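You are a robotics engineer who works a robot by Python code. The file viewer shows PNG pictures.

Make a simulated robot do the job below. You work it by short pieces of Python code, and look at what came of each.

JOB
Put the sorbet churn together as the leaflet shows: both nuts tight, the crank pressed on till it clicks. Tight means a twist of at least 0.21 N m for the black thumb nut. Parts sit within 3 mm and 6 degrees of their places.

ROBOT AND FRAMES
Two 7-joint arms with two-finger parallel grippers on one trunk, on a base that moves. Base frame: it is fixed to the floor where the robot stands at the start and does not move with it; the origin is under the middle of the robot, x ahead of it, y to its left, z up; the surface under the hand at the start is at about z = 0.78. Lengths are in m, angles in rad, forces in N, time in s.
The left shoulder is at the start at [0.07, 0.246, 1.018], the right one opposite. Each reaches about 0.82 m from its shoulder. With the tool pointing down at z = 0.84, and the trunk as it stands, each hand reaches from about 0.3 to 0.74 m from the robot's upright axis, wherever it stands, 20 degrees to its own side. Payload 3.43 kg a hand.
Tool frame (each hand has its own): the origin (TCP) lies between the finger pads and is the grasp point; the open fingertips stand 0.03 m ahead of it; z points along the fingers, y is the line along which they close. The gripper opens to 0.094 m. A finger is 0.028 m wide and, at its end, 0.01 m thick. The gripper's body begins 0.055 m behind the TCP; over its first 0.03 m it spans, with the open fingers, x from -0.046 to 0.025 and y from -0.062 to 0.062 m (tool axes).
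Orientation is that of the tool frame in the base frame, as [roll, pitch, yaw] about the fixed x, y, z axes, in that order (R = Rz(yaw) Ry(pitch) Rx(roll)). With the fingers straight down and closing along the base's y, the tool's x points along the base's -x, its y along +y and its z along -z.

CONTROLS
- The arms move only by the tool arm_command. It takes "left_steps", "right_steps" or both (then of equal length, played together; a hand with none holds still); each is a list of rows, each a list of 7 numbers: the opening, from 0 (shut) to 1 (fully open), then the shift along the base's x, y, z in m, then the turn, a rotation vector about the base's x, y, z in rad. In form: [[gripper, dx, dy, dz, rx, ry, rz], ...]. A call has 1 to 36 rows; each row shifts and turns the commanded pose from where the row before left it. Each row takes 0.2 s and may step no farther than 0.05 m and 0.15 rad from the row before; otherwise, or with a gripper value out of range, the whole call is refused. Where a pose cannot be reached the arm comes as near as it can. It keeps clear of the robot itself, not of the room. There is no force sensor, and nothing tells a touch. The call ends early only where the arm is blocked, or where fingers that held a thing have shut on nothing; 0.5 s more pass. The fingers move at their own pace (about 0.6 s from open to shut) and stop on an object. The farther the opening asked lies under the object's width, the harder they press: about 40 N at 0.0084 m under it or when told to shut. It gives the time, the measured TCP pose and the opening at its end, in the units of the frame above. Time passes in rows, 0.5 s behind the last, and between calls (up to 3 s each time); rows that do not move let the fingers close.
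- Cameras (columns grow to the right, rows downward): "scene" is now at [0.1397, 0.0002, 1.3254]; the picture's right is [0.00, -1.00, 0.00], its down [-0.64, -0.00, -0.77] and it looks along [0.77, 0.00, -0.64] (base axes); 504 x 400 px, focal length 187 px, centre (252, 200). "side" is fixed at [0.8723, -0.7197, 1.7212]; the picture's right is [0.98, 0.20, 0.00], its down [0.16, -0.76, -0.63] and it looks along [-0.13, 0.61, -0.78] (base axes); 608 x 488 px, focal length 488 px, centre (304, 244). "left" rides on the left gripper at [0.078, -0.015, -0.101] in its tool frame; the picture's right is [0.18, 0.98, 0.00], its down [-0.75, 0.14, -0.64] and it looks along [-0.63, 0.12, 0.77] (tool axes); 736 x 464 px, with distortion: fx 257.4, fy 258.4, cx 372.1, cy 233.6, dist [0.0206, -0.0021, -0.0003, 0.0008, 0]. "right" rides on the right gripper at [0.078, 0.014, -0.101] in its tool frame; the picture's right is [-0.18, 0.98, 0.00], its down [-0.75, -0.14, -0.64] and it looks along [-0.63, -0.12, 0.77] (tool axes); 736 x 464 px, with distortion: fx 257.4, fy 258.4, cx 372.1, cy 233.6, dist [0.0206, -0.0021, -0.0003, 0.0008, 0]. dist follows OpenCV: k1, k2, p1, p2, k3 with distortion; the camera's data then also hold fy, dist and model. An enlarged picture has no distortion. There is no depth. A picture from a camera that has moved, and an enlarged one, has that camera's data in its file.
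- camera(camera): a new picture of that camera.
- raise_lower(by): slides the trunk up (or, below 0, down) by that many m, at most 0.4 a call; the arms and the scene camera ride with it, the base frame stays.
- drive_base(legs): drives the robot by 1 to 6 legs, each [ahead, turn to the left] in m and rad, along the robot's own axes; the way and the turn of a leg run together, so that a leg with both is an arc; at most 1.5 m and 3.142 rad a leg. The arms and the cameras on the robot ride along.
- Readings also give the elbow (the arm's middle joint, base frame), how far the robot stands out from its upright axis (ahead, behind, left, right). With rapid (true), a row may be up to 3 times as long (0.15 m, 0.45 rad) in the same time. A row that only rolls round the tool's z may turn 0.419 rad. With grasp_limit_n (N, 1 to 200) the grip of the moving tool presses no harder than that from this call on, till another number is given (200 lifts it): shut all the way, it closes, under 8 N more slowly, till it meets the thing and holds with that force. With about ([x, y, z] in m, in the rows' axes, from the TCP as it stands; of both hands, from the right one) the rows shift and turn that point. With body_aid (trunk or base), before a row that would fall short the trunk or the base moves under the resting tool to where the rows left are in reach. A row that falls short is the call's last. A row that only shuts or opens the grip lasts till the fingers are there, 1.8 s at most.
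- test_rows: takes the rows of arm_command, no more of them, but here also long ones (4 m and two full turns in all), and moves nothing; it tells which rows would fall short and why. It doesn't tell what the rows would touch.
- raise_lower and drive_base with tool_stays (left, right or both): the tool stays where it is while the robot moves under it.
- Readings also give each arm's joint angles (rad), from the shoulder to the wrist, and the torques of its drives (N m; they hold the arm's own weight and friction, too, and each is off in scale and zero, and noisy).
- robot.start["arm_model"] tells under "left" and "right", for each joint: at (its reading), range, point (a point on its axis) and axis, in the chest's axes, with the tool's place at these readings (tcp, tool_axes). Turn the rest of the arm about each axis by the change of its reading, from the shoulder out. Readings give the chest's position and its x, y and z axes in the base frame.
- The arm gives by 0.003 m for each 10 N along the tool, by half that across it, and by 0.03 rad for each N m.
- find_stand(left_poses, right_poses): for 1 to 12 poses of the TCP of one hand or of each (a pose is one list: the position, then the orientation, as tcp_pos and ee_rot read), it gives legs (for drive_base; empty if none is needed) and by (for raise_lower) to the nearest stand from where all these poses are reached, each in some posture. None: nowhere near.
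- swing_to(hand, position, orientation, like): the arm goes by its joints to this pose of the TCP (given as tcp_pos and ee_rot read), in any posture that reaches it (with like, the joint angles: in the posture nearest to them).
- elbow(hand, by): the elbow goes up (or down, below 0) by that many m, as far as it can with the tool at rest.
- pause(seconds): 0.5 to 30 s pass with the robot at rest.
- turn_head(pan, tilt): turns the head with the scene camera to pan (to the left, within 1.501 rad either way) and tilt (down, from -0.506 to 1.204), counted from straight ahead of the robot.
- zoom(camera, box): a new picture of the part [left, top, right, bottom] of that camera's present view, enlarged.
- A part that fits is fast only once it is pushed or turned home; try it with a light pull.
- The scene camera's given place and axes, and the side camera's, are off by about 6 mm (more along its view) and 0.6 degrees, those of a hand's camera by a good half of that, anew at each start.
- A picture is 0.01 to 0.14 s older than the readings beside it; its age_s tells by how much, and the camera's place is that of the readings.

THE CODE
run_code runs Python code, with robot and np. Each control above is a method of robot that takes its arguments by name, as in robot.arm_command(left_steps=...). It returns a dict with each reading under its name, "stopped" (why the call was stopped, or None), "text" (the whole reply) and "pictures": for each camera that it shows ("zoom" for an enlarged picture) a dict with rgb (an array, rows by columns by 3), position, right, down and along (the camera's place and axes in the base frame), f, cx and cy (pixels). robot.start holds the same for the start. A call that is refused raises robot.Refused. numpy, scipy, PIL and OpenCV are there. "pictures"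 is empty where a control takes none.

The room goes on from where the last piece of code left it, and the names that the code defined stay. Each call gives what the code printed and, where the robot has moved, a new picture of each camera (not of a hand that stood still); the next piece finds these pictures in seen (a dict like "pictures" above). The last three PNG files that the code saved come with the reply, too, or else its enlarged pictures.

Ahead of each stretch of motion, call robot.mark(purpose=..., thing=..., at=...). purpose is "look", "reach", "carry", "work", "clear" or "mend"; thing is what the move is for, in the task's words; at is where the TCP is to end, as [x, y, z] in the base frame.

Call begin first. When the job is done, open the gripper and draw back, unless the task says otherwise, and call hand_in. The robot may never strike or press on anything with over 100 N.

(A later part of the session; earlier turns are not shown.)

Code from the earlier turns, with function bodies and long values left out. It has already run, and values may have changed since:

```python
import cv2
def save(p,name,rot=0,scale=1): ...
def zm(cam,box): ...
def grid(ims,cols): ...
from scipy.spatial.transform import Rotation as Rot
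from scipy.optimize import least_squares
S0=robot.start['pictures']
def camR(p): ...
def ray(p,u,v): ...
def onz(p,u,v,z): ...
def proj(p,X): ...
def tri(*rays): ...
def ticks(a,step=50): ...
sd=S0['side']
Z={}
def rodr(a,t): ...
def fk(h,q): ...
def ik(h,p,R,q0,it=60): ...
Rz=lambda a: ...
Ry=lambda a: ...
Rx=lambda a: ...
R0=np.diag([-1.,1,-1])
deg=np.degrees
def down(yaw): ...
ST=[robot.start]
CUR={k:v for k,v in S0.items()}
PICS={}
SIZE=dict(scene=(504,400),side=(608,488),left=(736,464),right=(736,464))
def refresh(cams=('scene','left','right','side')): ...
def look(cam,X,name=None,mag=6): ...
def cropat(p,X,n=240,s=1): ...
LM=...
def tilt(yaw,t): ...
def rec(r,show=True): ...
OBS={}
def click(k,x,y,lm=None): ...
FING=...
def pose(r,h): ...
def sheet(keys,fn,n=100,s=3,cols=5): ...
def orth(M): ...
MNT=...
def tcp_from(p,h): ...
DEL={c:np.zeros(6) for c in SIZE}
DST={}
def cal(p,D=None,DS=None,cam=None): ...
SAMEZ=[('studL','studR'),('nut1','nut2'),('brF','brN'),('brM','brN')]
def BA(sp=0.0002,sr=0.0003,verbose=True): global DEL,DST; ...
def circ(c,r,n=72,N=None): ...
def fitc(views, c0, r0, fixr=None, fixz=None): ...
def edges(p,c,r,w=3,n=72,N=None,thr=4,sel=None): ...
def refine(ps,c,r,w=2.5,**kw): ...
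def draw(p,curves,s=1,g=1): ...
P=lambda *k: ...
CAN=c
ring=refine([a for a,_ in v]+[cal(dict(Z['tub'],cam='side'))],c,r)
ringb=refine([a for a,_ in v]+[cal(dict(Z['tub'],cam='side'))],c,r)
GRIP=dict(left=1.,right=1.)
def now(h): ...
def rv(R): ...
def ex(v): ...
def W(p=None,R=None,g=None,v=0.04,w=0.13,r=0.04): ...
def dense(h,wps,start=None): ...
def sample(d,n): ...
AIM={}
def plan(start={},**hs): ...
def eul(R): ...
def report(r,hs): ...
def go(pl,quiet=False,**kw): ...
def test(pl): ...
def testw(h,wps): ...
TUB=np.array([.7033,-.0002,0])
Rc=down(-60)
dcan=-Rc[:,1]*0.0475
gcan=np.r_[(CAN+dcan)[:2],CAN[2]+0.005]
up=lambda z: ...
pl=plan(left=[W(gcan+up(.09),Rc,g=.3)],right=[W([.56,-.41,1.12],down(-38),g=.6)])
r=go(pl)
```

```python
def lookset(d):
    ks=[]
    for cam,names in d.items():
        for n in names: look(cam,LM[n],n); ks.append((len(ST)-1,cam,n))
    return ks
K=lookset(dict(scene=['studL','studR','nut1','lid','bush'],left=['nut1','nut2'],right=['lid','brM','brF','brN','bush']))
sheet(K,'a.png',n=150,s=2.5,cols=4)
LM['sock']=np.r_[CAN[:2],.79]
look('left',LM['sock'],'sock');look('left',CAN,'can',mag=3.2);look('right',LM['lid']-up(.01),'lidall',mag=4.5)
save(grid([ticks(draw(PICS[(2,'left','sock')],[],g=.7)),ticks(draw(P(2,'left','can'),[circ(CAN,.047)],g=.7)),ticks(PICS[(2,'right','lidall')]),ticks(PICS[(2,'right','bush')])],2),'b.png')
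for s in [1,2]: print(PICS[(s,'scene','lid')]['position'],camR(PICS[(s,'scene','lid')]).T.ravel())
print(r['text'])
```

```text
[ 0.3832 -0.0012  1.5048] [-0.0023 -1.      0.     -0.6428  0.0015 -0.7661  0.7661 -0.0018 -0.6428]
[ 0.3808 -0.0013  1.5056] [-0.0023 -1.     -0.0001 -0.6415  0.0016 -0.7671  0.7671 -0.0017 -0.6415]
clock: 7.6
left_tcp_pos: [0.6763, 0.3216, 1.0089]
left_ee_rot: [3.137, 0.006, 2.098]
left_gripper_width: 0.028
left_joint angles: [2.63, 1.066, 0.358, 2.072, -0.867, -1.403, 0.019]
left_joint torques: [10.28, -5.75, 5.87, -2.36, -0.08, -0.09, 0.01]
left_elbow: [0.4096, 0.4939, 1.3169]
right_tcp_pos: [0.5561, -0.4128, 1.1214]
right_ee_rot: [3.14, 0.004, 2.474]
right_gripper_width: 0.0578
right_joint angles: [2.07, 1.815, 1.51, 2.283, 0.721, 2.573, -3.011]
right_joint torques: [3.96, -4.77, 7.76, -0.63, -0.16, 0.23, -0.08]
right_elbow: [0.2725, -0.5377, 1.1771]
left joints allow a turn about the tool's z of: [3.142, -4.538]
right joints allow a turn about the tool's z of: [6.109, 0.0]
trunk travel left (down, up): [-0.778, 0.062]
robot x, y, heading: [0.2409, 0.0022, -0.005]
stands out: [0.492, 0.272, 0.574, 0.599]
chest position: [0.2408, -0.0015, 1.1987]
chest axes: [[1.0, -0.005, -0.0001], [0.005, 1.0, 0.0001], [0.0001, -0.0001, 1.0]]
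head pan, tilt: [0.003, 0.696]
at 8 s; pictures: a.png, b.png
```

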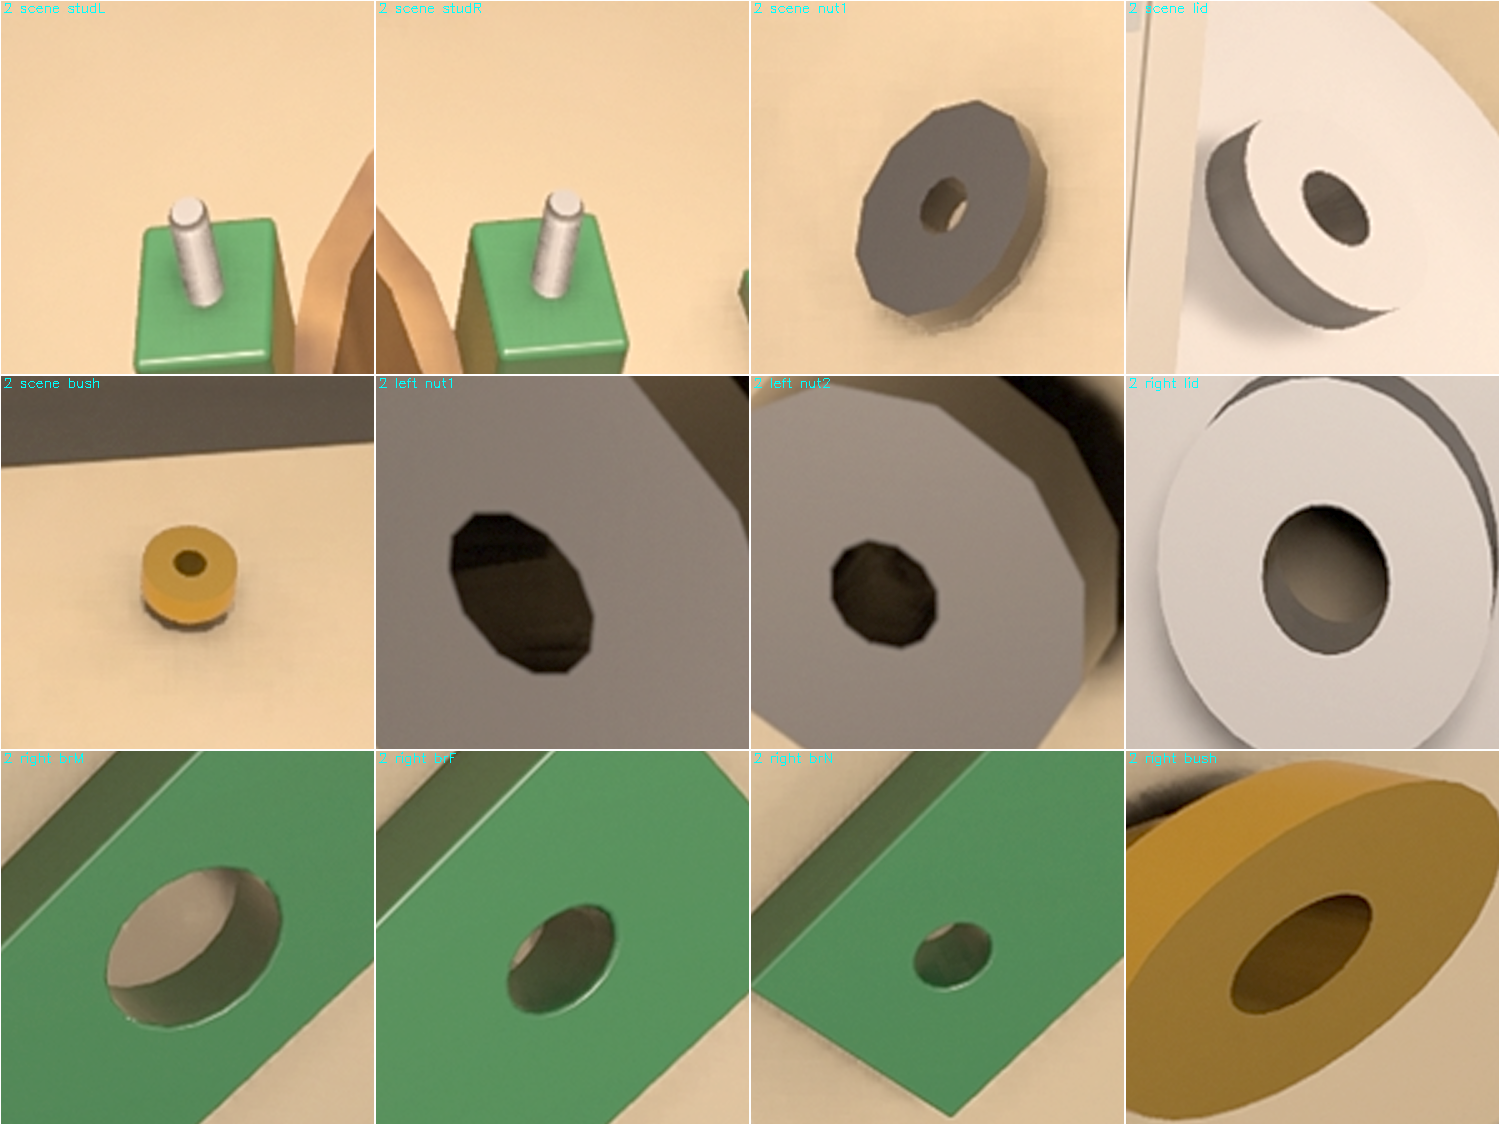

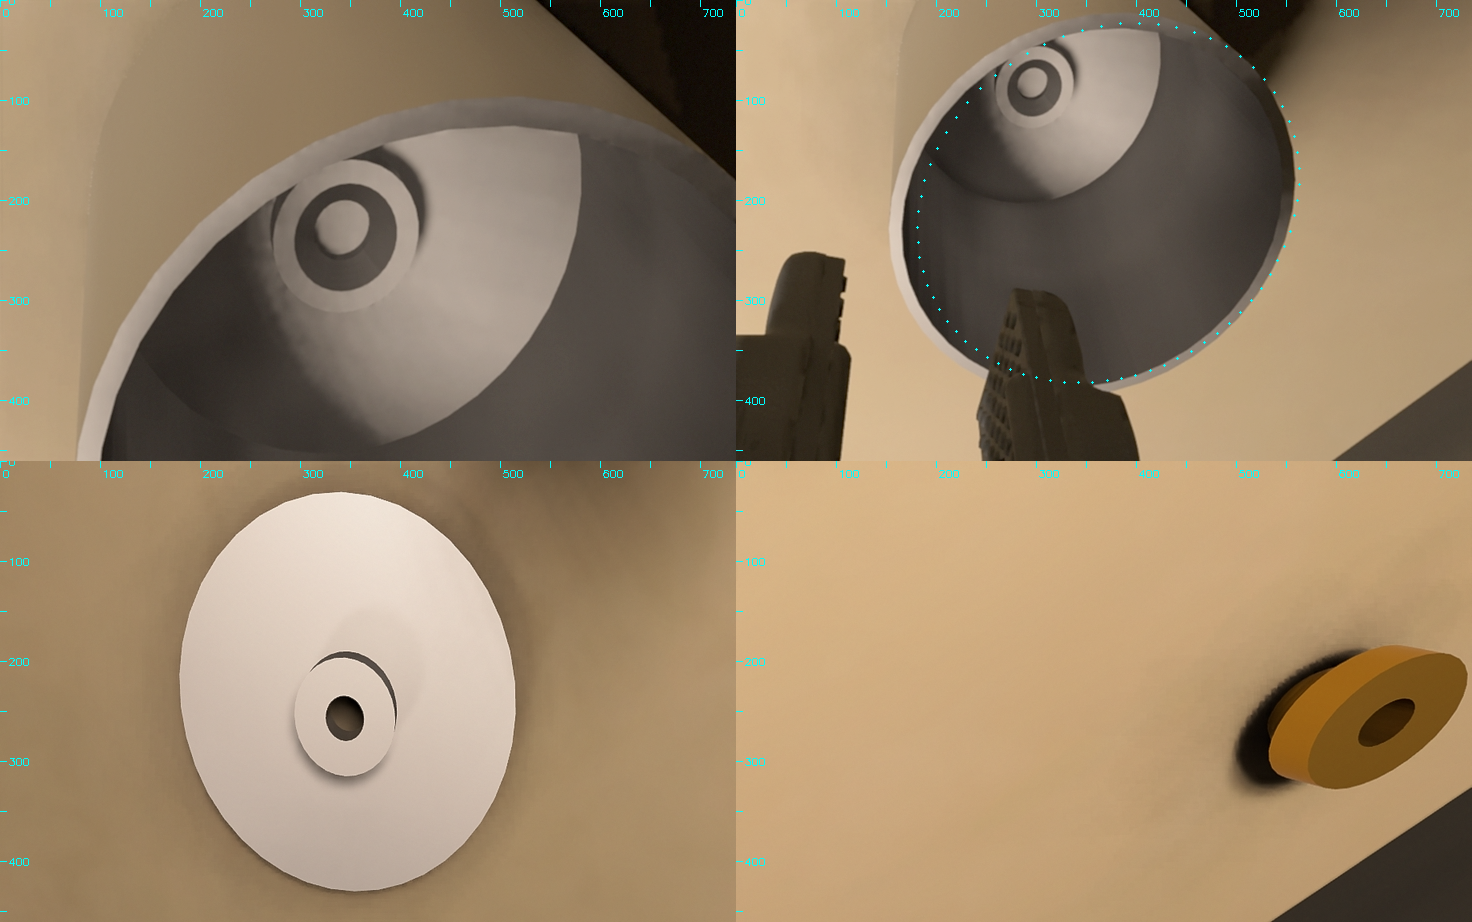

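```python
for k,xy in zip(K,[(187.5,212),(565,204),(943,204.5),(1336,208),(190,563),(522,593.5),(884.5,594),(1326,580),(194.5,947.5),(562,959.5),(953,956),(1301.5,954)]): click(k,*xy)
for h,n in [('left','nut1'),('right','lid')]:
    print(CUR[h]['position'],CUR[h]['age_s'],PICS[(2,h,n)]['position'],PICS[(2,h,n)]['age_s'])
print([ (k,PICS[k]['position'],PICS[k]['age_s']) for k in PICS if k[:2]==(1,'left')][:3])
# can centre as landmark (centre of fitted rim in each view)
def addcirc(k,name,c,r,pts=None,w=2.5):
    p=P(*k)
    if pts is not None: c,r2,e=fitc([(p,pts)],c,r,fixz=c[2])
    else: r2=r
    c,r2,e=refine([p],c,r2,w=w,fixz=c[2]); OBS[(k,name)]=tuple(proj(p,c)[0]); print(k,c,r2,e)
LM['can']=CAN.copy()
for c in ['left','scene','side']: addcirc((1,c,'can'),'can',CAN,.047)
addcirc((2,'left','can'),'can',CAN,.047,pts=[(902-736,230),(1120-736,29),(1284-736,175),(1070-736,381),(975-736,90)])
BA(0.001,0.002)
for s in sorted(DST):
    if s[1] in MNT:
        k=[k for k,_ in OBS if k[:2]==s][0]; p=PICS[k]; T0,Ra=tcp_from(p,s[1]); T1,Rb=tcp_from(cal(p,{c:np.zeros(6) for c in SIZE}),s[1]); T2,Rr=pose(ST[s[0]],s[1])
        print(s,'cam-true',((T0-T1)*1e3).round(1),(rv(Ra@Rb.T)*1e3).round(1),'read-true',((T2-T1)*1e3).round(1),(rv(Rr@Rb.T)*1e3).round(1))
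    else: print(s,(DST[s]*1e3).round(2))
```

```text
[0.6234 0.3799 1.1108] 0.016 [0.6234 0.3799 1.1108] 0.016
[ 0.5047 -0.352   1.2199] 0.04 [ 0.5047 -0.352   1.2199] 0.04
[((1, 'left', 'studR'), array([0.5999, 0.1493, 1.2985]), 0.019), ((1, 'left', 'studL'), array([0.5999, 0.1493, 1.2985]), 0.019), ((1, 'left', 'nut2'), array([0.5999, 0.1493, 1.2985]), 0.019)]
(1, 'left', 'can') [0.7195 0.3424 0.9131] 0.0469440400610058 0.08140896071879428
(1, 'scene', 'can') [0.7192 0.3421 0.9131] 0.04677597397087416 0.008485535514288212
(1, 'side', 'can') [0.7193 0.3422 0.9131] 0.046831961064079636 0.13750498512808684
(2, 'left', 'can') [0.7173 0.34   0.9131] 0.04631139558773351 0.14859388544106664
cost 16.307408988323424 n 102 f [ 0.0239  0.2689 -0.3803]
scene [ 0.31 -2.45 13.5   4.33 -0.71  2.74] +- [1.13 1.35 1.51 2.02 1.89 1.61]
side [ 6.12 -2.52  8.83  0.06  5.16  5.01] +- [1.74 1.59 1.93 0.98 1.51 1.71]
left [-0.27 -0.86  0.79  1.67  3.93  0.54] +- [0.36 0.7  1.4  1.9  1.83 1.65]
right [ 3.31 -3.67 -0.56  6.57  4.18  1.46] +- [0.37 0.71 1.4  1.99 1.85 1.61]
brF [ 0.797  -0.2105  0.7912] [1.08 0.8  1.7 ]
brM [ 0.812  -0.3132  0.7911] [1.16 0.93 1.7 ]
brN [ 0.827  -0.4158  0.7912] [1.26 1.08 1.7 ]
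bush [ 0.9437 -0.0791  0.7994] [1.19 0.86 1.77]
can [0.7163 0.3417 0.9138] [1.04 0.82 1.6 ]
lid [ 0.5168 -0.405   0.8095] [1.07 0.97 1.67]
nut1 [0.5071 0.253  0.7976] [0.93 0.74 1.67]
nut2 [0.6143 0.2311 0.7976] [0.94 0.71 1.68]
studL [0.692  0.1031 0.9909] [0.86 0.6  1.5 ]
studR [ 0.7094 -0.1036  0.9909] [0.86 0.62 1.5 ]
fing [ 0.1 -0.3 -0.1  0.8 -0.1 -0.5 -0.1  0.2 -0.  -0.2  0.4  0.5  0.1  1.  -0.  -1.8]
maxstate 1.1493524139625926 1.402982736257397
(0, 'left') cam-true [ 0.6  0.5 -1. ] [0.8 0.5 1.1] read-true [-0.3  1.2 -0.4] [ 1.7 -0.1 -0.1]
(0, 'right') cam-true [-0.4  0.4 -0.4] [-0.1  0.7  0.8] read-true [-1.5 -0.   0.7] [-0.2  1.3 -0.7]
(0, 'scene') [-0.03 -0.19  0.11  0.5   0.42  0.13]
(1, 'left') cam-true [-0.3 -0.5  0.4] [-0.3 -0.2 -1.2] read-true [0.9 1.1 1.2] [ 1.9  0.8 -1.4]
(1, 'right') cam-true [0.6 0.1 0.5] [ 0.3 -0.9 -0.4] read-true [-0.8 -0.8 -0. ] [-2.9 -0.3 -0.4]
(1, 'scene') [-0.02  0.19  0.02  0.07 -0.19  0.09]
(2, 'left') cam-true [-0.4 -0.4  0.8] [-1.7  0.7 -0.2] read-true [ 0.1  1.6 -0.7] [-2.  -1.3  1.5]
(2, 'right') cam-true [ 0.2  0.  -0.5] [-0.6  0.1 -0.1] read-true [-1.4 -1.3  1.5] [-1.4  1.4 -2.4]
(2, 'scene') [ 0.06 -0.1   0.05 -0.3  -0.27 -0.06]
at 8 s; pictures: none, as the robot has not moved
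```

```python
Z6={c:np.zeros(6) for c in SIZE}
def stprior(s,d,p):
    if s[1]=='scene': return d/np.r_[[.00015]*3,[.0002]*3]
    h=s[1]; T0,Ra=tcp_from(p,h); T1,Rb=tcp_from(cal(p,Z6,{s:d}),h); T2,Rr=pose(ST[s[0]],h)
    return np.r_[d[:3]/.0008,d[3:]/.0015,(T2-T1)/.0008,cv2.Rodrigues(Rr@Rb.T)[0].ravel()/.0015]
def BA(verbose=True):
    global DEL,DST
    names=sorted({l for _,l in OBS}); cams=list(SIZE); sp={k[:2]:PICS[k] for k,_ in OBS if k[1]!='side'}; sts=sorted(sp)
    FT=[tcp_from(PICS[k],k[1]) for k,*_ in FING]
    def un(x):
        D={c:x[6*i:6*i+6] for i,c in enumerate(cams)}; o=24
        DS={s:x[o+6*i:o+6*i+6] for i,s in enumerate(sts)}; o+=6*len(sts)
        return D,DS,{n:x[o+3*i:o+3*i+3] for i,n in enumerate(names)},x[-3:]
    def res(x,det=False):
        D,DS,Pn,f=un(x); r=[]
        for (k,l),uv in OBS.items(): r.append((proj(cal(PICS[k],D,DS),Pn[l])[0]-uv)/(0.35 if k[1] in('side','scene') else 0.6))
        n1=len(r)
        for (k,sx,sy,uv),(T,R) in zip(FING,FT):
            r.append((proj(cal(PICS[k],D,{}),T+R@[sx*(.0135+f[0]),sy*(.047+f[1]),.0295+f[2]])[0]-uv)/3)
        if det: return r[:n1],r[n1:]
        for c in cams: r.append(D[c]/(np.r_[[.005,.005,.008],[.008]*3] if c in('side','scene') else np.r_[[.003,.003,.005],[.005]*3]))
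        for s in sts: r.append(stprior(s,DS[s],sp[s]))
        r.append(f/[.001,.0003,.0007]); r.append([(Pn[a][2]-Pn[b][2])/1e-4 for a,b in SAMEZ if a in Pn and b in Pn])
        return np.concatenate(r)
    x0=np.concatenate([DEL[c] for c in cams]+[DST.get(s,np.zeros(6)) for s in sts]+[LM[n] for n in names]+[np.zeros(3)])
    s=least_squares(res,x0,x_scale=0.001,loss='soft_l1',f_scale=2.5,max_nfev=12)
    DEL,DS,Pn,f=un(s.x); DST.update(DS); sig=un(np.sqrt(np.diag(np.linalg.pinv(s.jac.T@s.jac))))
    for n in names: LM[n]=Pn[n].copy()
    print('cost',s.cost,'n',len(s.fun)-len(x0),'f',f*1e3)
    for c in cams: print(c,(DEL[c]*1e3).round(2),'+-',(sig[0][c]*1e3).round(2))
    for n in names: print(n,Pn[n],(sig[2][n]*1e3).round(2))
    a,b=res(s.x,True)
    for k,e in zip(OBS,a):
        if np.abs(e).max()>2.5: print('  res',k,e.round(1))
    if verbose:
        print('fing',np.array(b).round(1).ravel())
        for s in sts: print(s,stprior(s,DST[s],sp[s]).round(1))
BA()
def hand(h,st=None):
    st=len(ST)-1 if st is None else st
    p=dict(ST[st]['cur'][h],cam=h,st=st)
    if (st,h) not in DST: DST[(st,h)]=least_squares(lambda d:stprior((st,h),d,p),np.zeros(6),x_scale=1e-3).x
    return tcp_from(cal(p,Z6),h)
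now=hand
print(hand('left')[0],eul(hand('left')[1]))
ps=[P(1,c,'ring') for c in ['left','right','scene']]+[cal(dict(Z['tub'],cam='side'))]
ring=refine(ps,ring[0]+[-.0015,0,.001],ring[1]);ringb=refine(ps,ringb[0]+[-.0015,0,.001],ringb[1]);print(ring,ringb,(LM['studL']+LM['studR'])/2)
p=P(2,'left','sock')
for z in [.784,.788,.792,.796]:
    print(z,fitc([(p,[(316,229),(369,222),(346,200),(340,254)])],LM['sock'],.005,fixz=z)[:2],fitc([(p,[(295,242),(397,230),(350,183),(340,291)])],LM['sock'],.01,fixz=z)[:2],fitc([(p,[(274,243),(419,228),(352,159),(339,312)])],LM['sock'],.014,fixz=z)[:2],fitc([(p,[(581,180),(545,310),(470,398),(380,445),(150,365)])],LM['sock'],.047,fixz=z)[:2])
```

```text
cost 35.014843913048146 n 138 f [ 0.031   0.2517 -0.1762]
scene [-0.14 -2.73 12.76  3.8   0.31  3.57] +- [0.65 0.79 0.95 0.9  1.   0.62]
side [ 5.66 -1.95  6.88 -0.08  5.63  6.53] +- [1.15 1.1  1.08 0.72 0.98 0.95]
left [-0.03 -0.92  0.87  2.29  2.5   1.02] +- [0.29 0.52 1.02 1.21 1.18 0.95]
right [ 3.3  -3.62 -0.45  7.64  4.23  2.49] +- [0.29 0.53 1.01 1.19 1.2  0.96]
brF [ 0.7969 -0.2112  0.7901] [0.6  0.48 1.13]
brM [ 0.8118 -0.3141  0.7901] [0.64 0.53 1.13]
brN [ 0.8267 -0.417   0.7901] [0.68 0.6  1.13]
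bush [ 0.9442 -0.0797  0.7983] [0.64 0.53 1.17]
can [0.717  0.3425 0.9129] [0.61 0.46 1.09]
lid [ 0.5158 -0.4057  0.8087] [0.62 0.52 1.11]
nut1 [0.507  0.2537 0.7966] [0.57 0.41 1.08]
nut2 [0.6145 0.2317 0.7966] [0.57 0.42 1.08]
studL [0.6923 0.1033 0.9903] [0.52 0.37 1.05]
studR [ 0.7095 -0.1039  0.9903] [0.52 0.37 1.05]
fing [ 0.1 -0.1 -0.1  1.  -0.2 -0.5 -0.2  0.2  0.  -0.1  0.5  0.6 -0.1  0.8 -0.1 -1.9]
(0, 'left') [ 0.5 -0.2 -1.6 -0.4 -0.5  0.6  0.   0.8 -0.5  0.5 -0.1 -0.1]
(0, 'right') [-0.5  0.2 -0.8  0.1 -0.5  0.6 -0.8  0.   0.6  0.   0.3 -0.2]
(0, 'scene') [ 0.1 -0.1 -0.   0.1  0.1  0. ]
(1, 'left') [ 0.7  0.7  0.8  0.1  1.  -0.   0.7  0.9  1.2  0.8  0.4 -0.8]
(1, 'right') [-0.5 -0.9 -0.6  0.2 -0.9 -0.4 -0.5 -0.6 -0.5 -1.2  0.   0.2]
(1, 'scene') [-0.2  0.2  0.2  0.  -0.1  0.2]
(2, 'left') [ 1.5 -1.4  0.5 -0.1  1.2  0.5 -0.3  0.8 -0.6 -1.  -0.4  0.8]
(2, 'right') [-1.3  0.7 -0.9  0.1 -0.8  0.  -0.9 -0.8  1.4 -0.2  0.3 -1. ]
(2, 'scene') [ 0.1 -0.2 -0.1 -0.1 -0.  -0.2]
[0.6765 0.321  1.0094] [  0.28  -0.26 -59.86]
(array([ 0.7009, -0.0003,  0.8104]), np.float64(0.05372560232595053), 0.10580815576398395) (array([ 0.7015, -0.0003,  0.7952]), np.float64(0.049952355332169636), 0.2654269924151458) [ 0.7009 -0.0003  0.9903]
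0.784 (array([0.7174, 0.3416, 0.784 ]), np.float64(0.0051521350761402655)) (array([0.7194, 0.3406, 0.784 ]), np.float64(0.010159463433299432)) (array([0.7194, 0.3407, 0.784 ]), np.float64(0.014406009595158743)) (array([0.7166, 0.3418, 0.784 ]), np.float64(0.04673441032278693))
0.788 (array([0.7162, 0.3421, 0.788 ]), np.float64(0.005088622947295027)) (array([0.7182, 0.3411, 0.788 ]), np.float64(0.010034226076818949)) (array([0.7182, 0.3412, 0.788 ]), np.float64(0.014228424357011915)) (array([0.7154, 0.3423, 0.788 ]), np.float64(0.046157741820519675))
0.792 (array([0.7151, 0.3426, 0.792 ]), np.float64(0.005025110865086646)) (array([0.717 , 0.3416, 0.792 ]), np.float64(0.009908988719500975)) (array([0.717 , 0.3417, 0.792 ]), np.float64(0.014050839118711626)) (array([0.7143, 0.3428, 0.792 ]), np.float64(0.0455810877162957))
0.796 (array([0.7139, 0.3431, 0.796 ]), np.float64(0.004961598826208084)) (array([0.7158, 0.3421, 0.796 ]), np.float64(0.009783751361963614)) (array([0.7158, 0.3422, 0.796 ]), np.float64(0.013873253880288521)) (array([0.7131, 0.3433, 0.796 ]), np.float64(0.04500444827501381))
at 8 s; pictures: none, as the robot has not moved
```

```python
CAN=LM['can'].copy(); TUB=np.array([.7009,-.0003,0])
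gcan=np.r_[(CAN+dcan)[:2],CAN[2]+0.003]
def grip(h,g,n=1,**kw):
    return go({h+'_steps':[[g,0,0,0,0,0,0]]*n},**kw)
robot.mark(purpose='reach',thing='can',at=list(gcan))
r=go(plan(left=[W(gcan,Rc,v=.03)]))
T,R=now('left'); p=look('left',T+[0,0,0],'g',mag=2)
fing=lambda T,R,w:np.array([T+R@[x,s*w/2,z] for s in(-1,1) for x in np.linspace(-.0135,.0135,7) for z in (0.003,.0295)])
save(draw(cal(p),[circ(CAN,.047),circ(CAN,.05),fing(T,R,r['left_gripper_width'])],g=.7),'a.png')
```

```text
stopped: None t 9.2 chest z 1.1984
left tcp [0.6756 0.318  0.9146] rpy [ -0.28   0.26 -60.24] read [0.6747, 0.318, 0.9142] w 0.028
   err mm [-0.29 -0.73 -1.27] deg [ 0.08  0.37 -0.24]
   q [2.327, 1.011, 0.389, 2.025, -1.096, -1.141, -0.003] tq [10.41, -4.62, 5.71, -1.67, 0.02, -0.12, -0.07] el [0.4496, 0.4829, 1.2915]
at 9 s; pictures: scene, left, side, a.png
```

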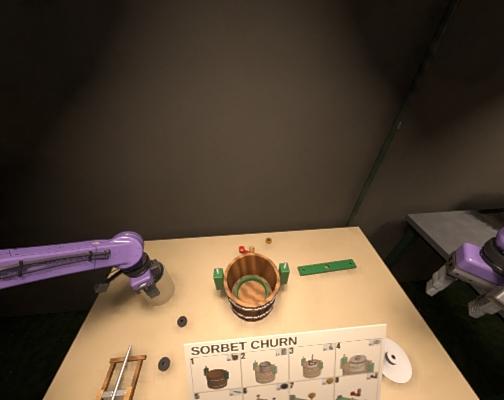

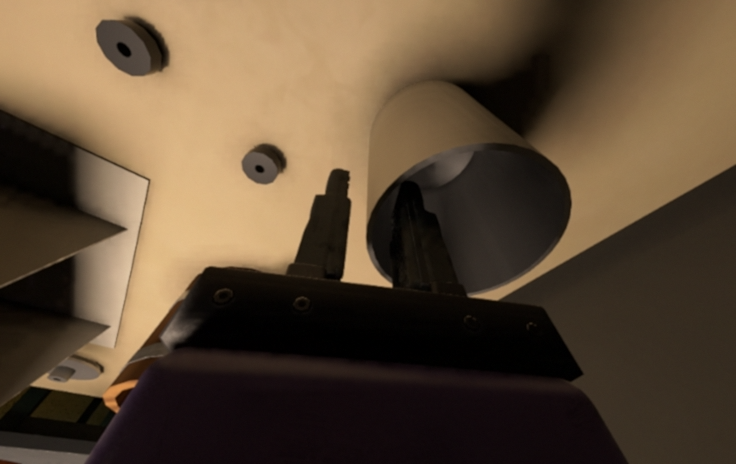

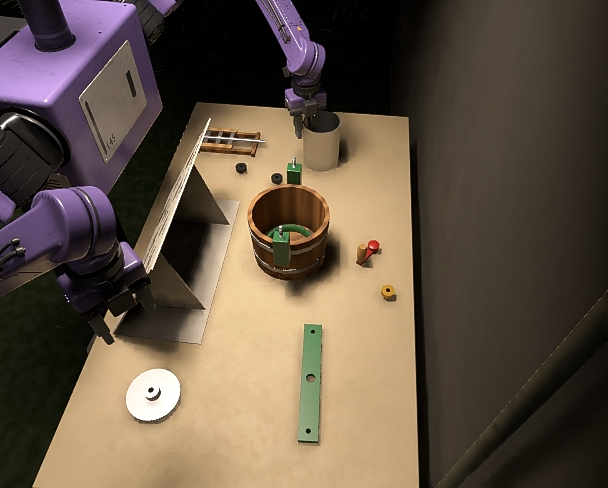

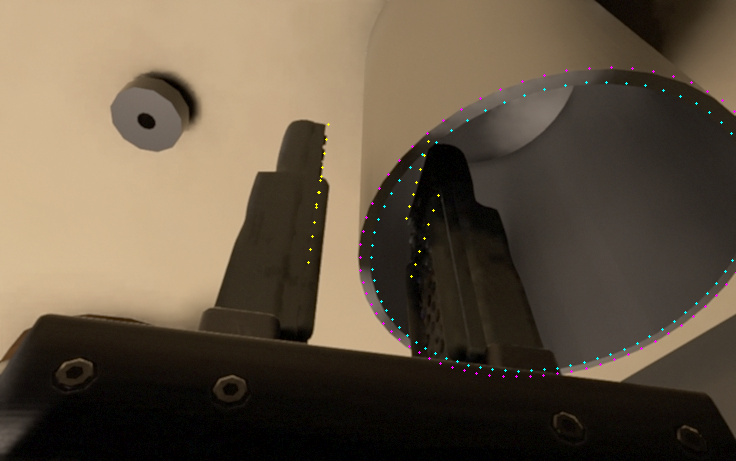

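```python
r=grip('left',0)
T,R=now('left'); p=look('left',CAN,'can',mag=2)
c,rr,e=refine([cal(p)],CAN,.047,w=5,fixr=.047); print(c,e,R.T@(c-T))
ps=look('side',CAN-up(.04),'can'); print(refine([cal(ps)],CAN,.047,w=3,fixz=CAN[2]))
save(grid([draw(cal(p),[circ(CAN,.047),circ(CAN,.05)],g=.7),draw(cal(ps),[circ(CAN,.047),circ(CAN-up(.13),.05)])],2),'a.png')
```

```text
stopped: None t 9.8 chest z 1.1984
left tcp [0.6762 0.3167 0.9152] rpy [ -0.3    0.21 -60.17] read [0.6757, 0.3166, 0.9158] w 0.0069
   err mm [ 0.41 -2.09 -0.74] deg [ 0.03  0.37 -0.17]
   q [2.33, 1.011, 0.389, 2.025, -1.094, -1.145, -0.003] tq [10.82, -4.75, 5.66, -1.58, -0.02, -0.05, -0.03] el [0.4516, 0.483, 1.2924]
[0.7169 0.342  0.9144] 0.3955735395705928 [0.0017 0.0479 0.0006]
(array([0.7173, 0.3409, 0.9129]), np.float64(0.046899618525045886), 0.08704331402677873)
at 10 s; pictures: scene, left, side, a.png
```

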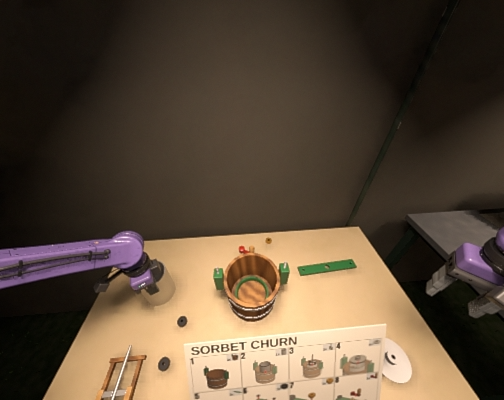

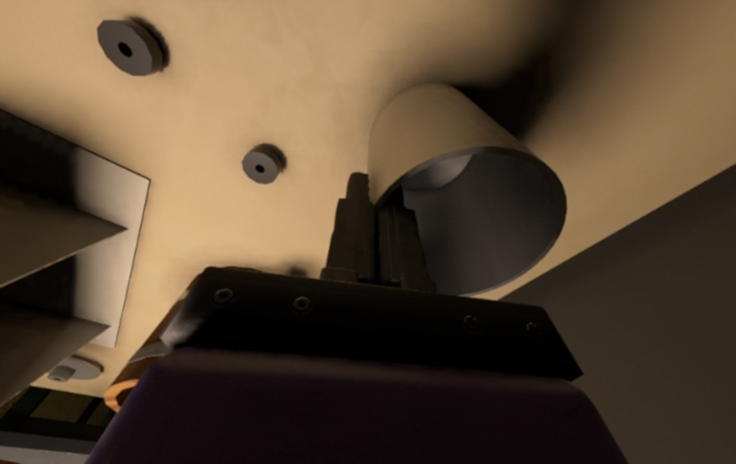

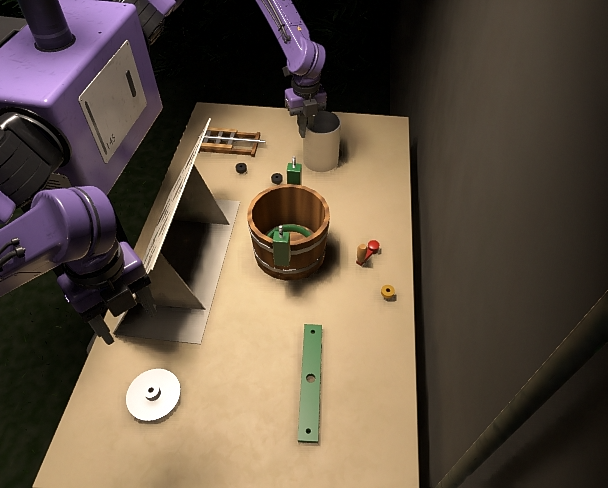

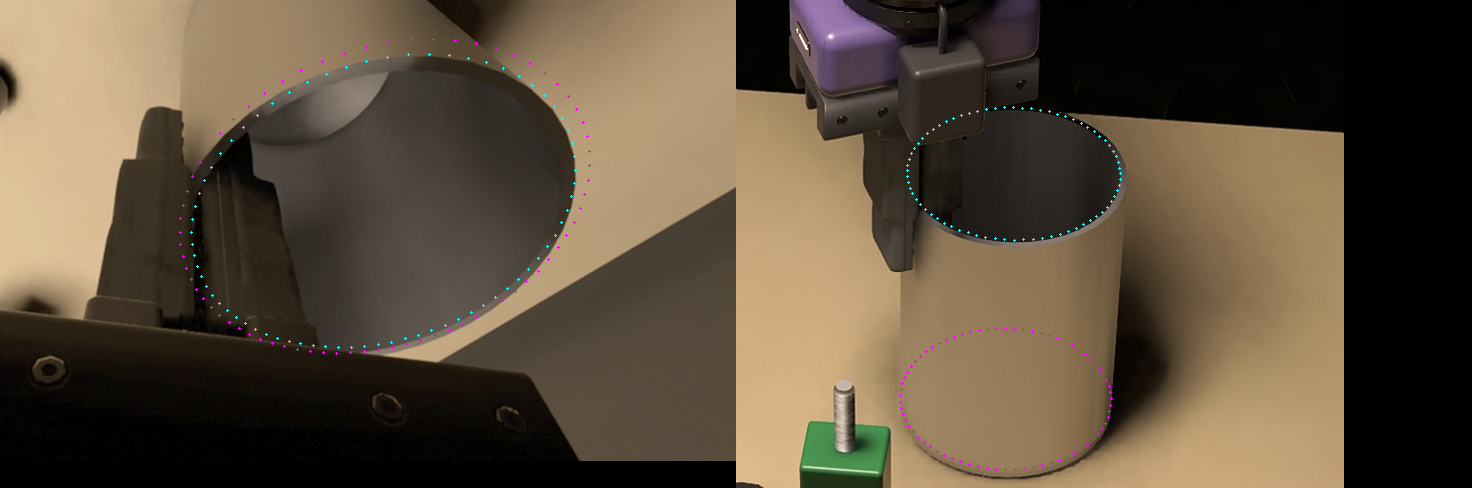

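```python
T,R=now('left'); off=np.r_[(T-[.7173,.3409,0])[:2],0]
tgt=TUB+off+up(1.085)
pl=plan(left=[W(T+up(.04),r=.03),W(T+[0,-.06,.245],r=.1),W(TUB+off+up(1.16),r=.035),W(tgt)])
test(pl)
robot.mark(purpose='carry',thing='can',at=list(TUB+off+up(.93)))
r=go(pl)
T,R=now('left'); cc=T+R@[.001,.0475,.002]
pa=look('left',cc,'can',mag=1.8);pb=look('side',cc-up(.07),'can',mag=4.5);pc=look('scene',cc-up(.07),'can',mag=4.5)
save(grid([draw(cal(p),[circ(cc,.047),circ(cc-up(.13),.05)],g=.7) for p in (pa,pb,pc)],2),'a.png')
```

```text
16 rows: every row is in reach
stopped: None t 13.5 chest z 1.1976
left tcp [ 0.659  -0.0227  1.0845] rpy [ -0.37   0.32 -60.35] read [0.6597, -0.0226, 1.0845] w 0.0
   err mm [-0.8   1.87 -0.46] deg [ 0.06  0.11 -0.19]
   q [2.477, 0.068, 0.895, 1.754, -0.269, -1.262, 0.391] tq [12.21, 2.94, 3.89, -5.6, -0.12, 0.02, -0.1] el [0.5066, 0.2426, 1.4152]
at 14 s; pictures: scene, left, side, a.png
```

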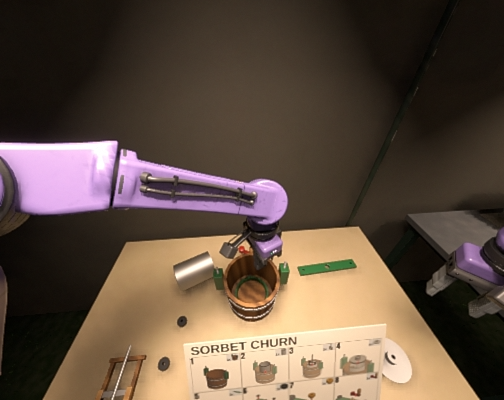

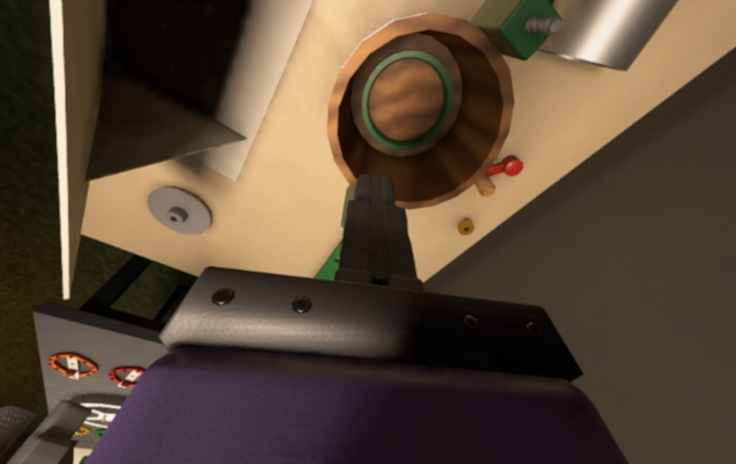

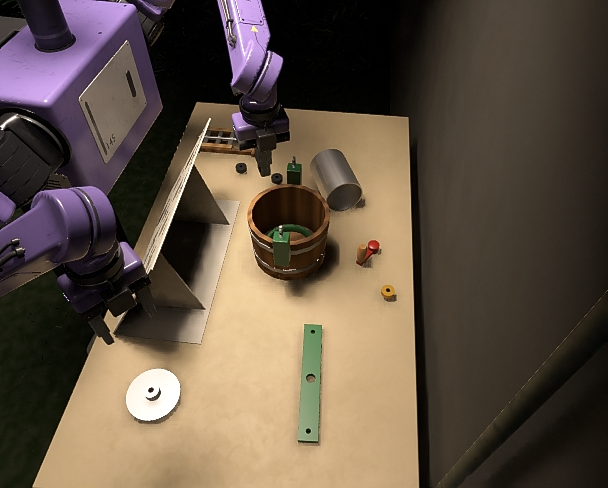

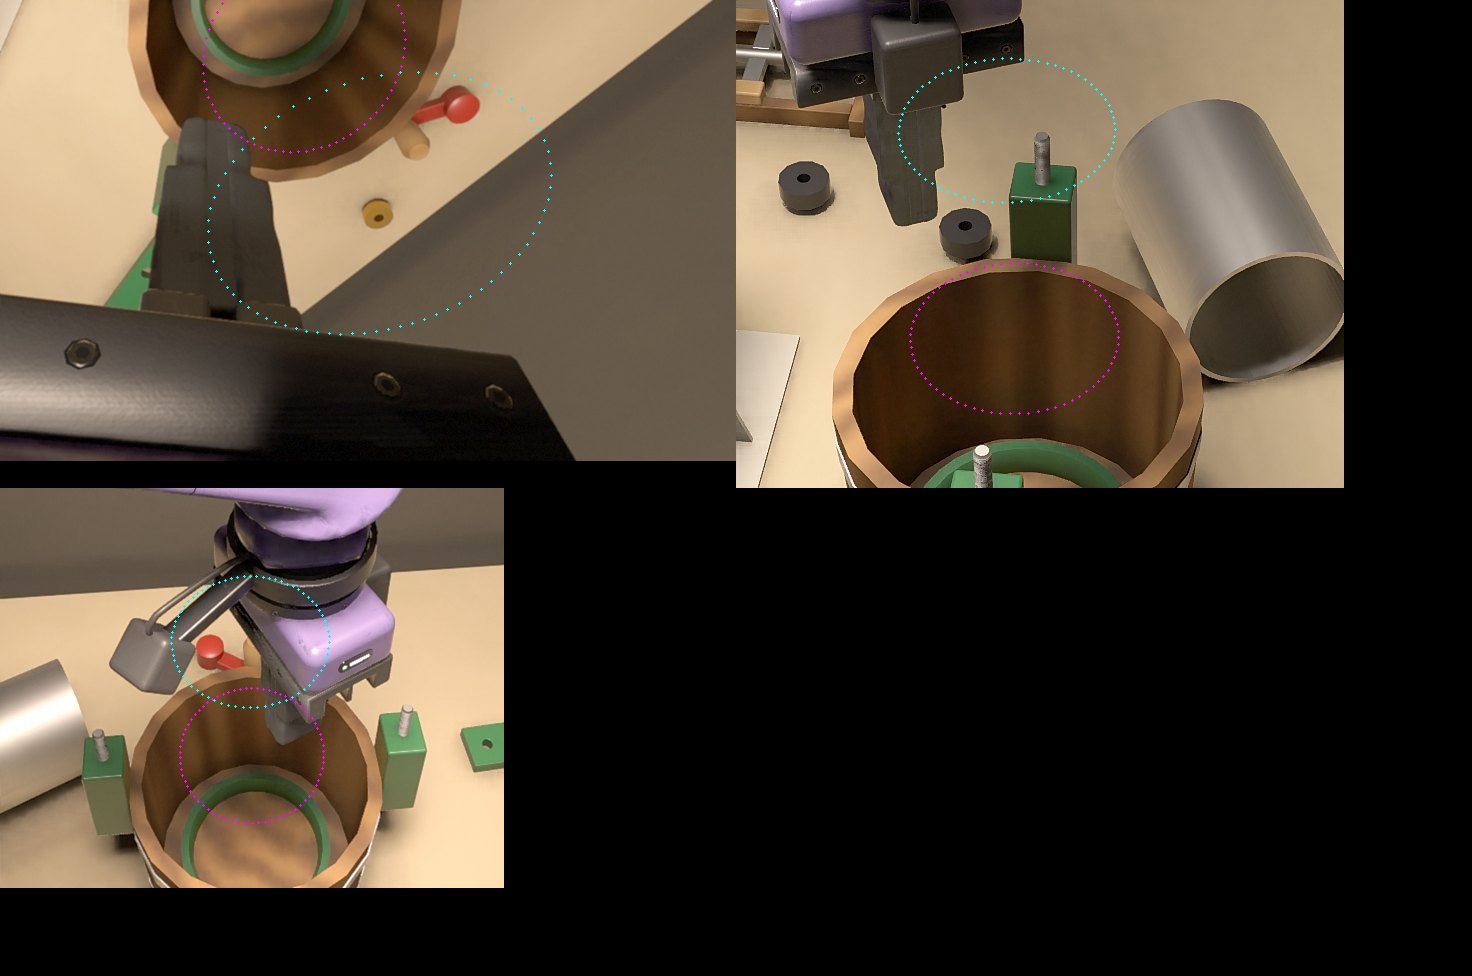

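```python
old=CUR['side']['rgb'].astype(int)
rr=robot.camera(camera='side'); print(rr['text'])
refresh(); print(np.abs(CUR['side']['rgb'].astype(int)-old)[140:220,300:380].mean())
lc=np.array([.78,.22,.83])
a=look('side',lc,'lcan',mag=4.5);b=look('scene',lc,'lcan',mag=5);c=look('left',lc,'lcan',mag=3)
T,R=now('left');d=look('left',T,'f',mag=3.5)
save(grid([ticks(a),ticks(b),ticks(c),ticks(draw(d,[],g=.55))],2),'a.png')
K=lookset(dict(scene=['studL','studR','nut2'],side=['studL','studR','nut2']))
save(grid([cropat(dict(P(*k),rgb=draw(P(*k),[circ(LM[k[2]],.003,8)])),LM[k[2]],80,3)[0] for k in K],6),'b.png')
```

```text
taken
0.8041666666666667
at 14 s; pictures: a.png, b.png
```

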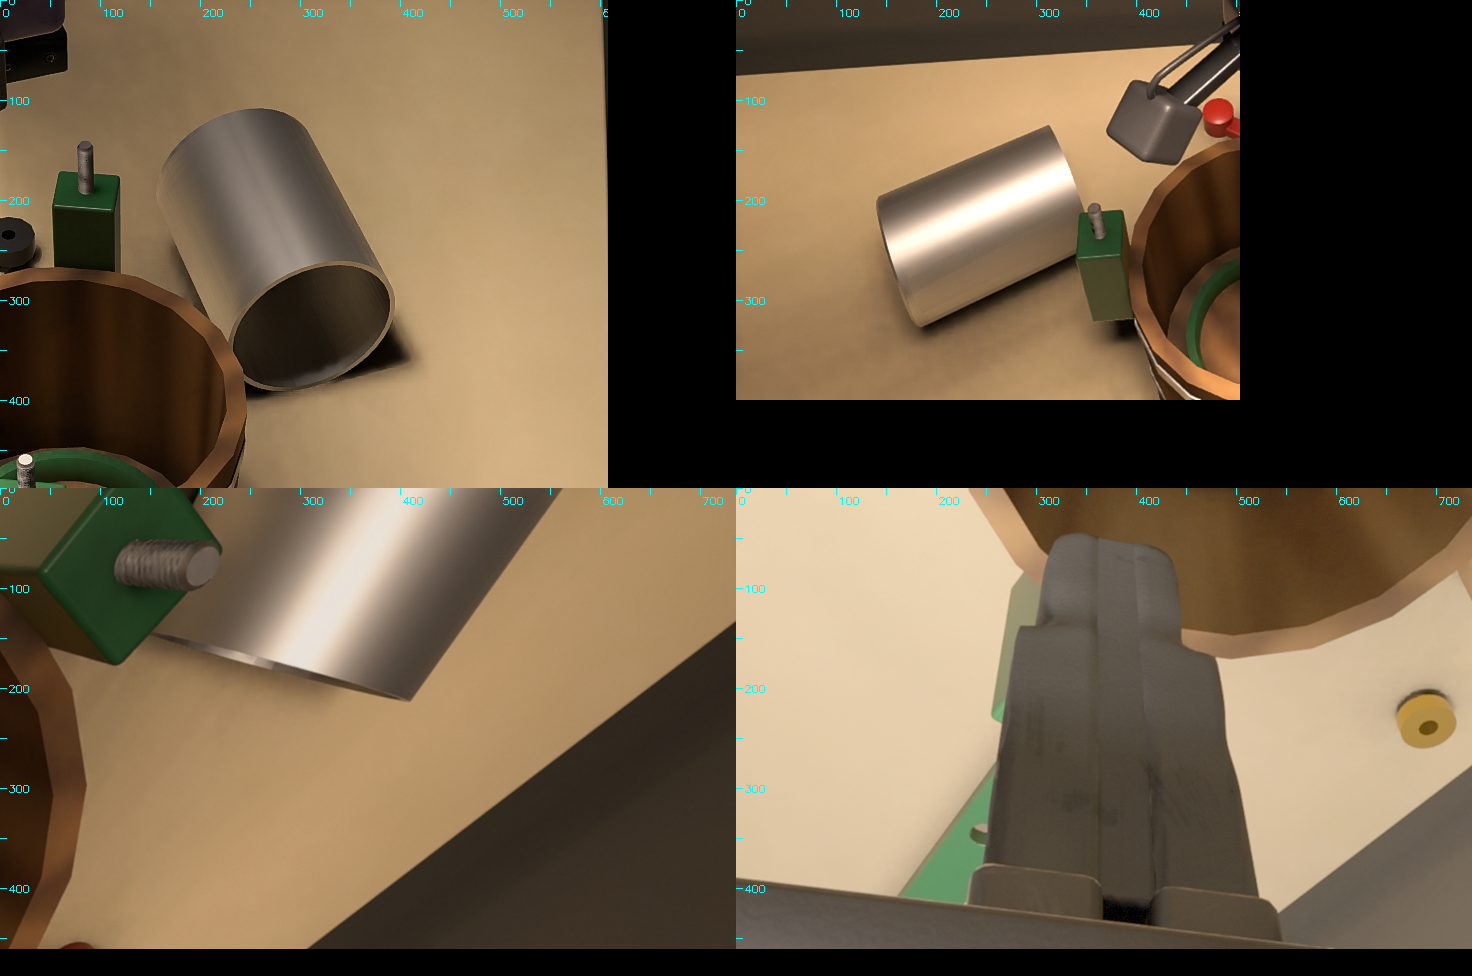

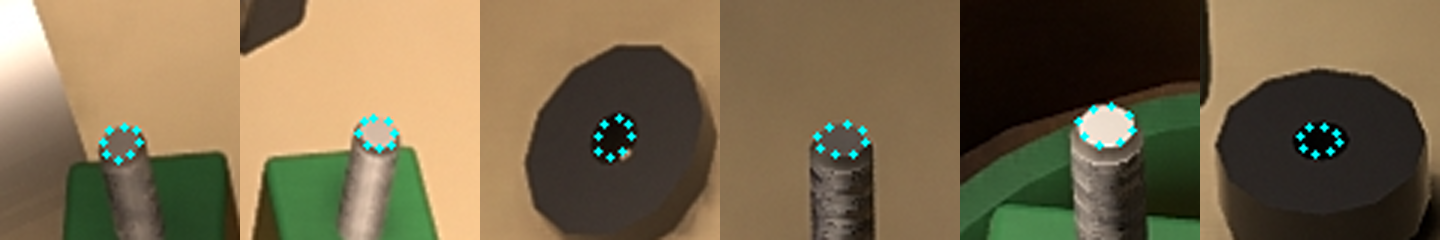

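```python
rows=np.array(pl['left_steps']); print(np.c_[rows[:,0],hand('left',4)[0]+np.cumsum(rows[:,1:4],0)])
print(ST[5]['text'][:400]); print(ST[4]['text'][:200])
a=draw(PICS[(4,'left','can')],[],g=.45)[80:400,60:380]; b=draw(PICS[(4,'side','can')],[],g=.5)[120:280,100:260]
save(grid([cv2.resize(a,(800,800),interpolation=cv2.INTER_CUBIC),cv2.resize(b,(800,800),interpolation=cv2.INTER_CUBIC)],2),'a.png')
ims=[cv2.resize(draw(ST[s]['cur']['left'],[],g=.5)[60:310,290:590],None,fx=2.6,fy=2.6,interpolation=cv2.INTER_CUBIC) for s in (3,4)]
save(grid(ims,2),'b.png')
```

```text
[[ 0.      0.6762  0.3167  0.9291]
 [ 0.      0.6762  0.3139  0.9609]
 [ 0.      0.6762  0.3037  0.9994]
 [ 0.      0.6762  0.2925  1.0377]
 [ 0.      0.6762  0.2809  1.0759]
 [ 0.      0.6758  0.2627  1.1113]
 [ 0.      0.6746  0.2345  1.1391]
 [ 0.      0.6728  0.1982  1.1552]
 [ 0.      0.6705  0.1588  1.1601]
 [ 0.      0.6682  0.1189  1.1601]
 [ 0.      0.6659  0.0791  1.1601]
 [ 0.      0.6636  0.0393  1.16  ]
 [ 0.      0.6612 -0.0005  1.159 ]
 [ 0.      0.6599 -0.0242  1.1309]
 [ 0.      0.6598 -0.0245  1.099 ]
 [ 0.      0.6598 -0.0245  1.085 ]]
clock: 13.5
left_tcp_pos: [0.6597, -0.0226, 1.0845]
left_ee_rot: [-3.135, -0.006, 2.088]
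left_gripper_width: 0.0
left_joint angles: [2.477, 0.068, 0.895, 1.754, -0.269, -1.262, 0.391]
left_joint torques: [12.21, 2.94, 3.89, -5.6, -0.12, 0.02, -0.1]
left_elbow: [0.5066, 0.2426, 1.4152]
right_tcp_pos: [0.5561, -0.4128, 1.1214]
right_ee_rot: [3.139, 0.005, 2.476]
right_gripper_width: 0.0578
right_joi
clock: 9.8
left_tcp_pos: [0.6757, 0.3166, 0.9158]
left_ee_rot: [-3.138, -0.004, 2.092]
left_gripper_width: 0.0069
left_joint angles: [2.33, 1.011, 0.389, 2.025, -1.094, -1.145, -0.003]
left_joint torq
at 14 s; pictures: a.png, b.png
```

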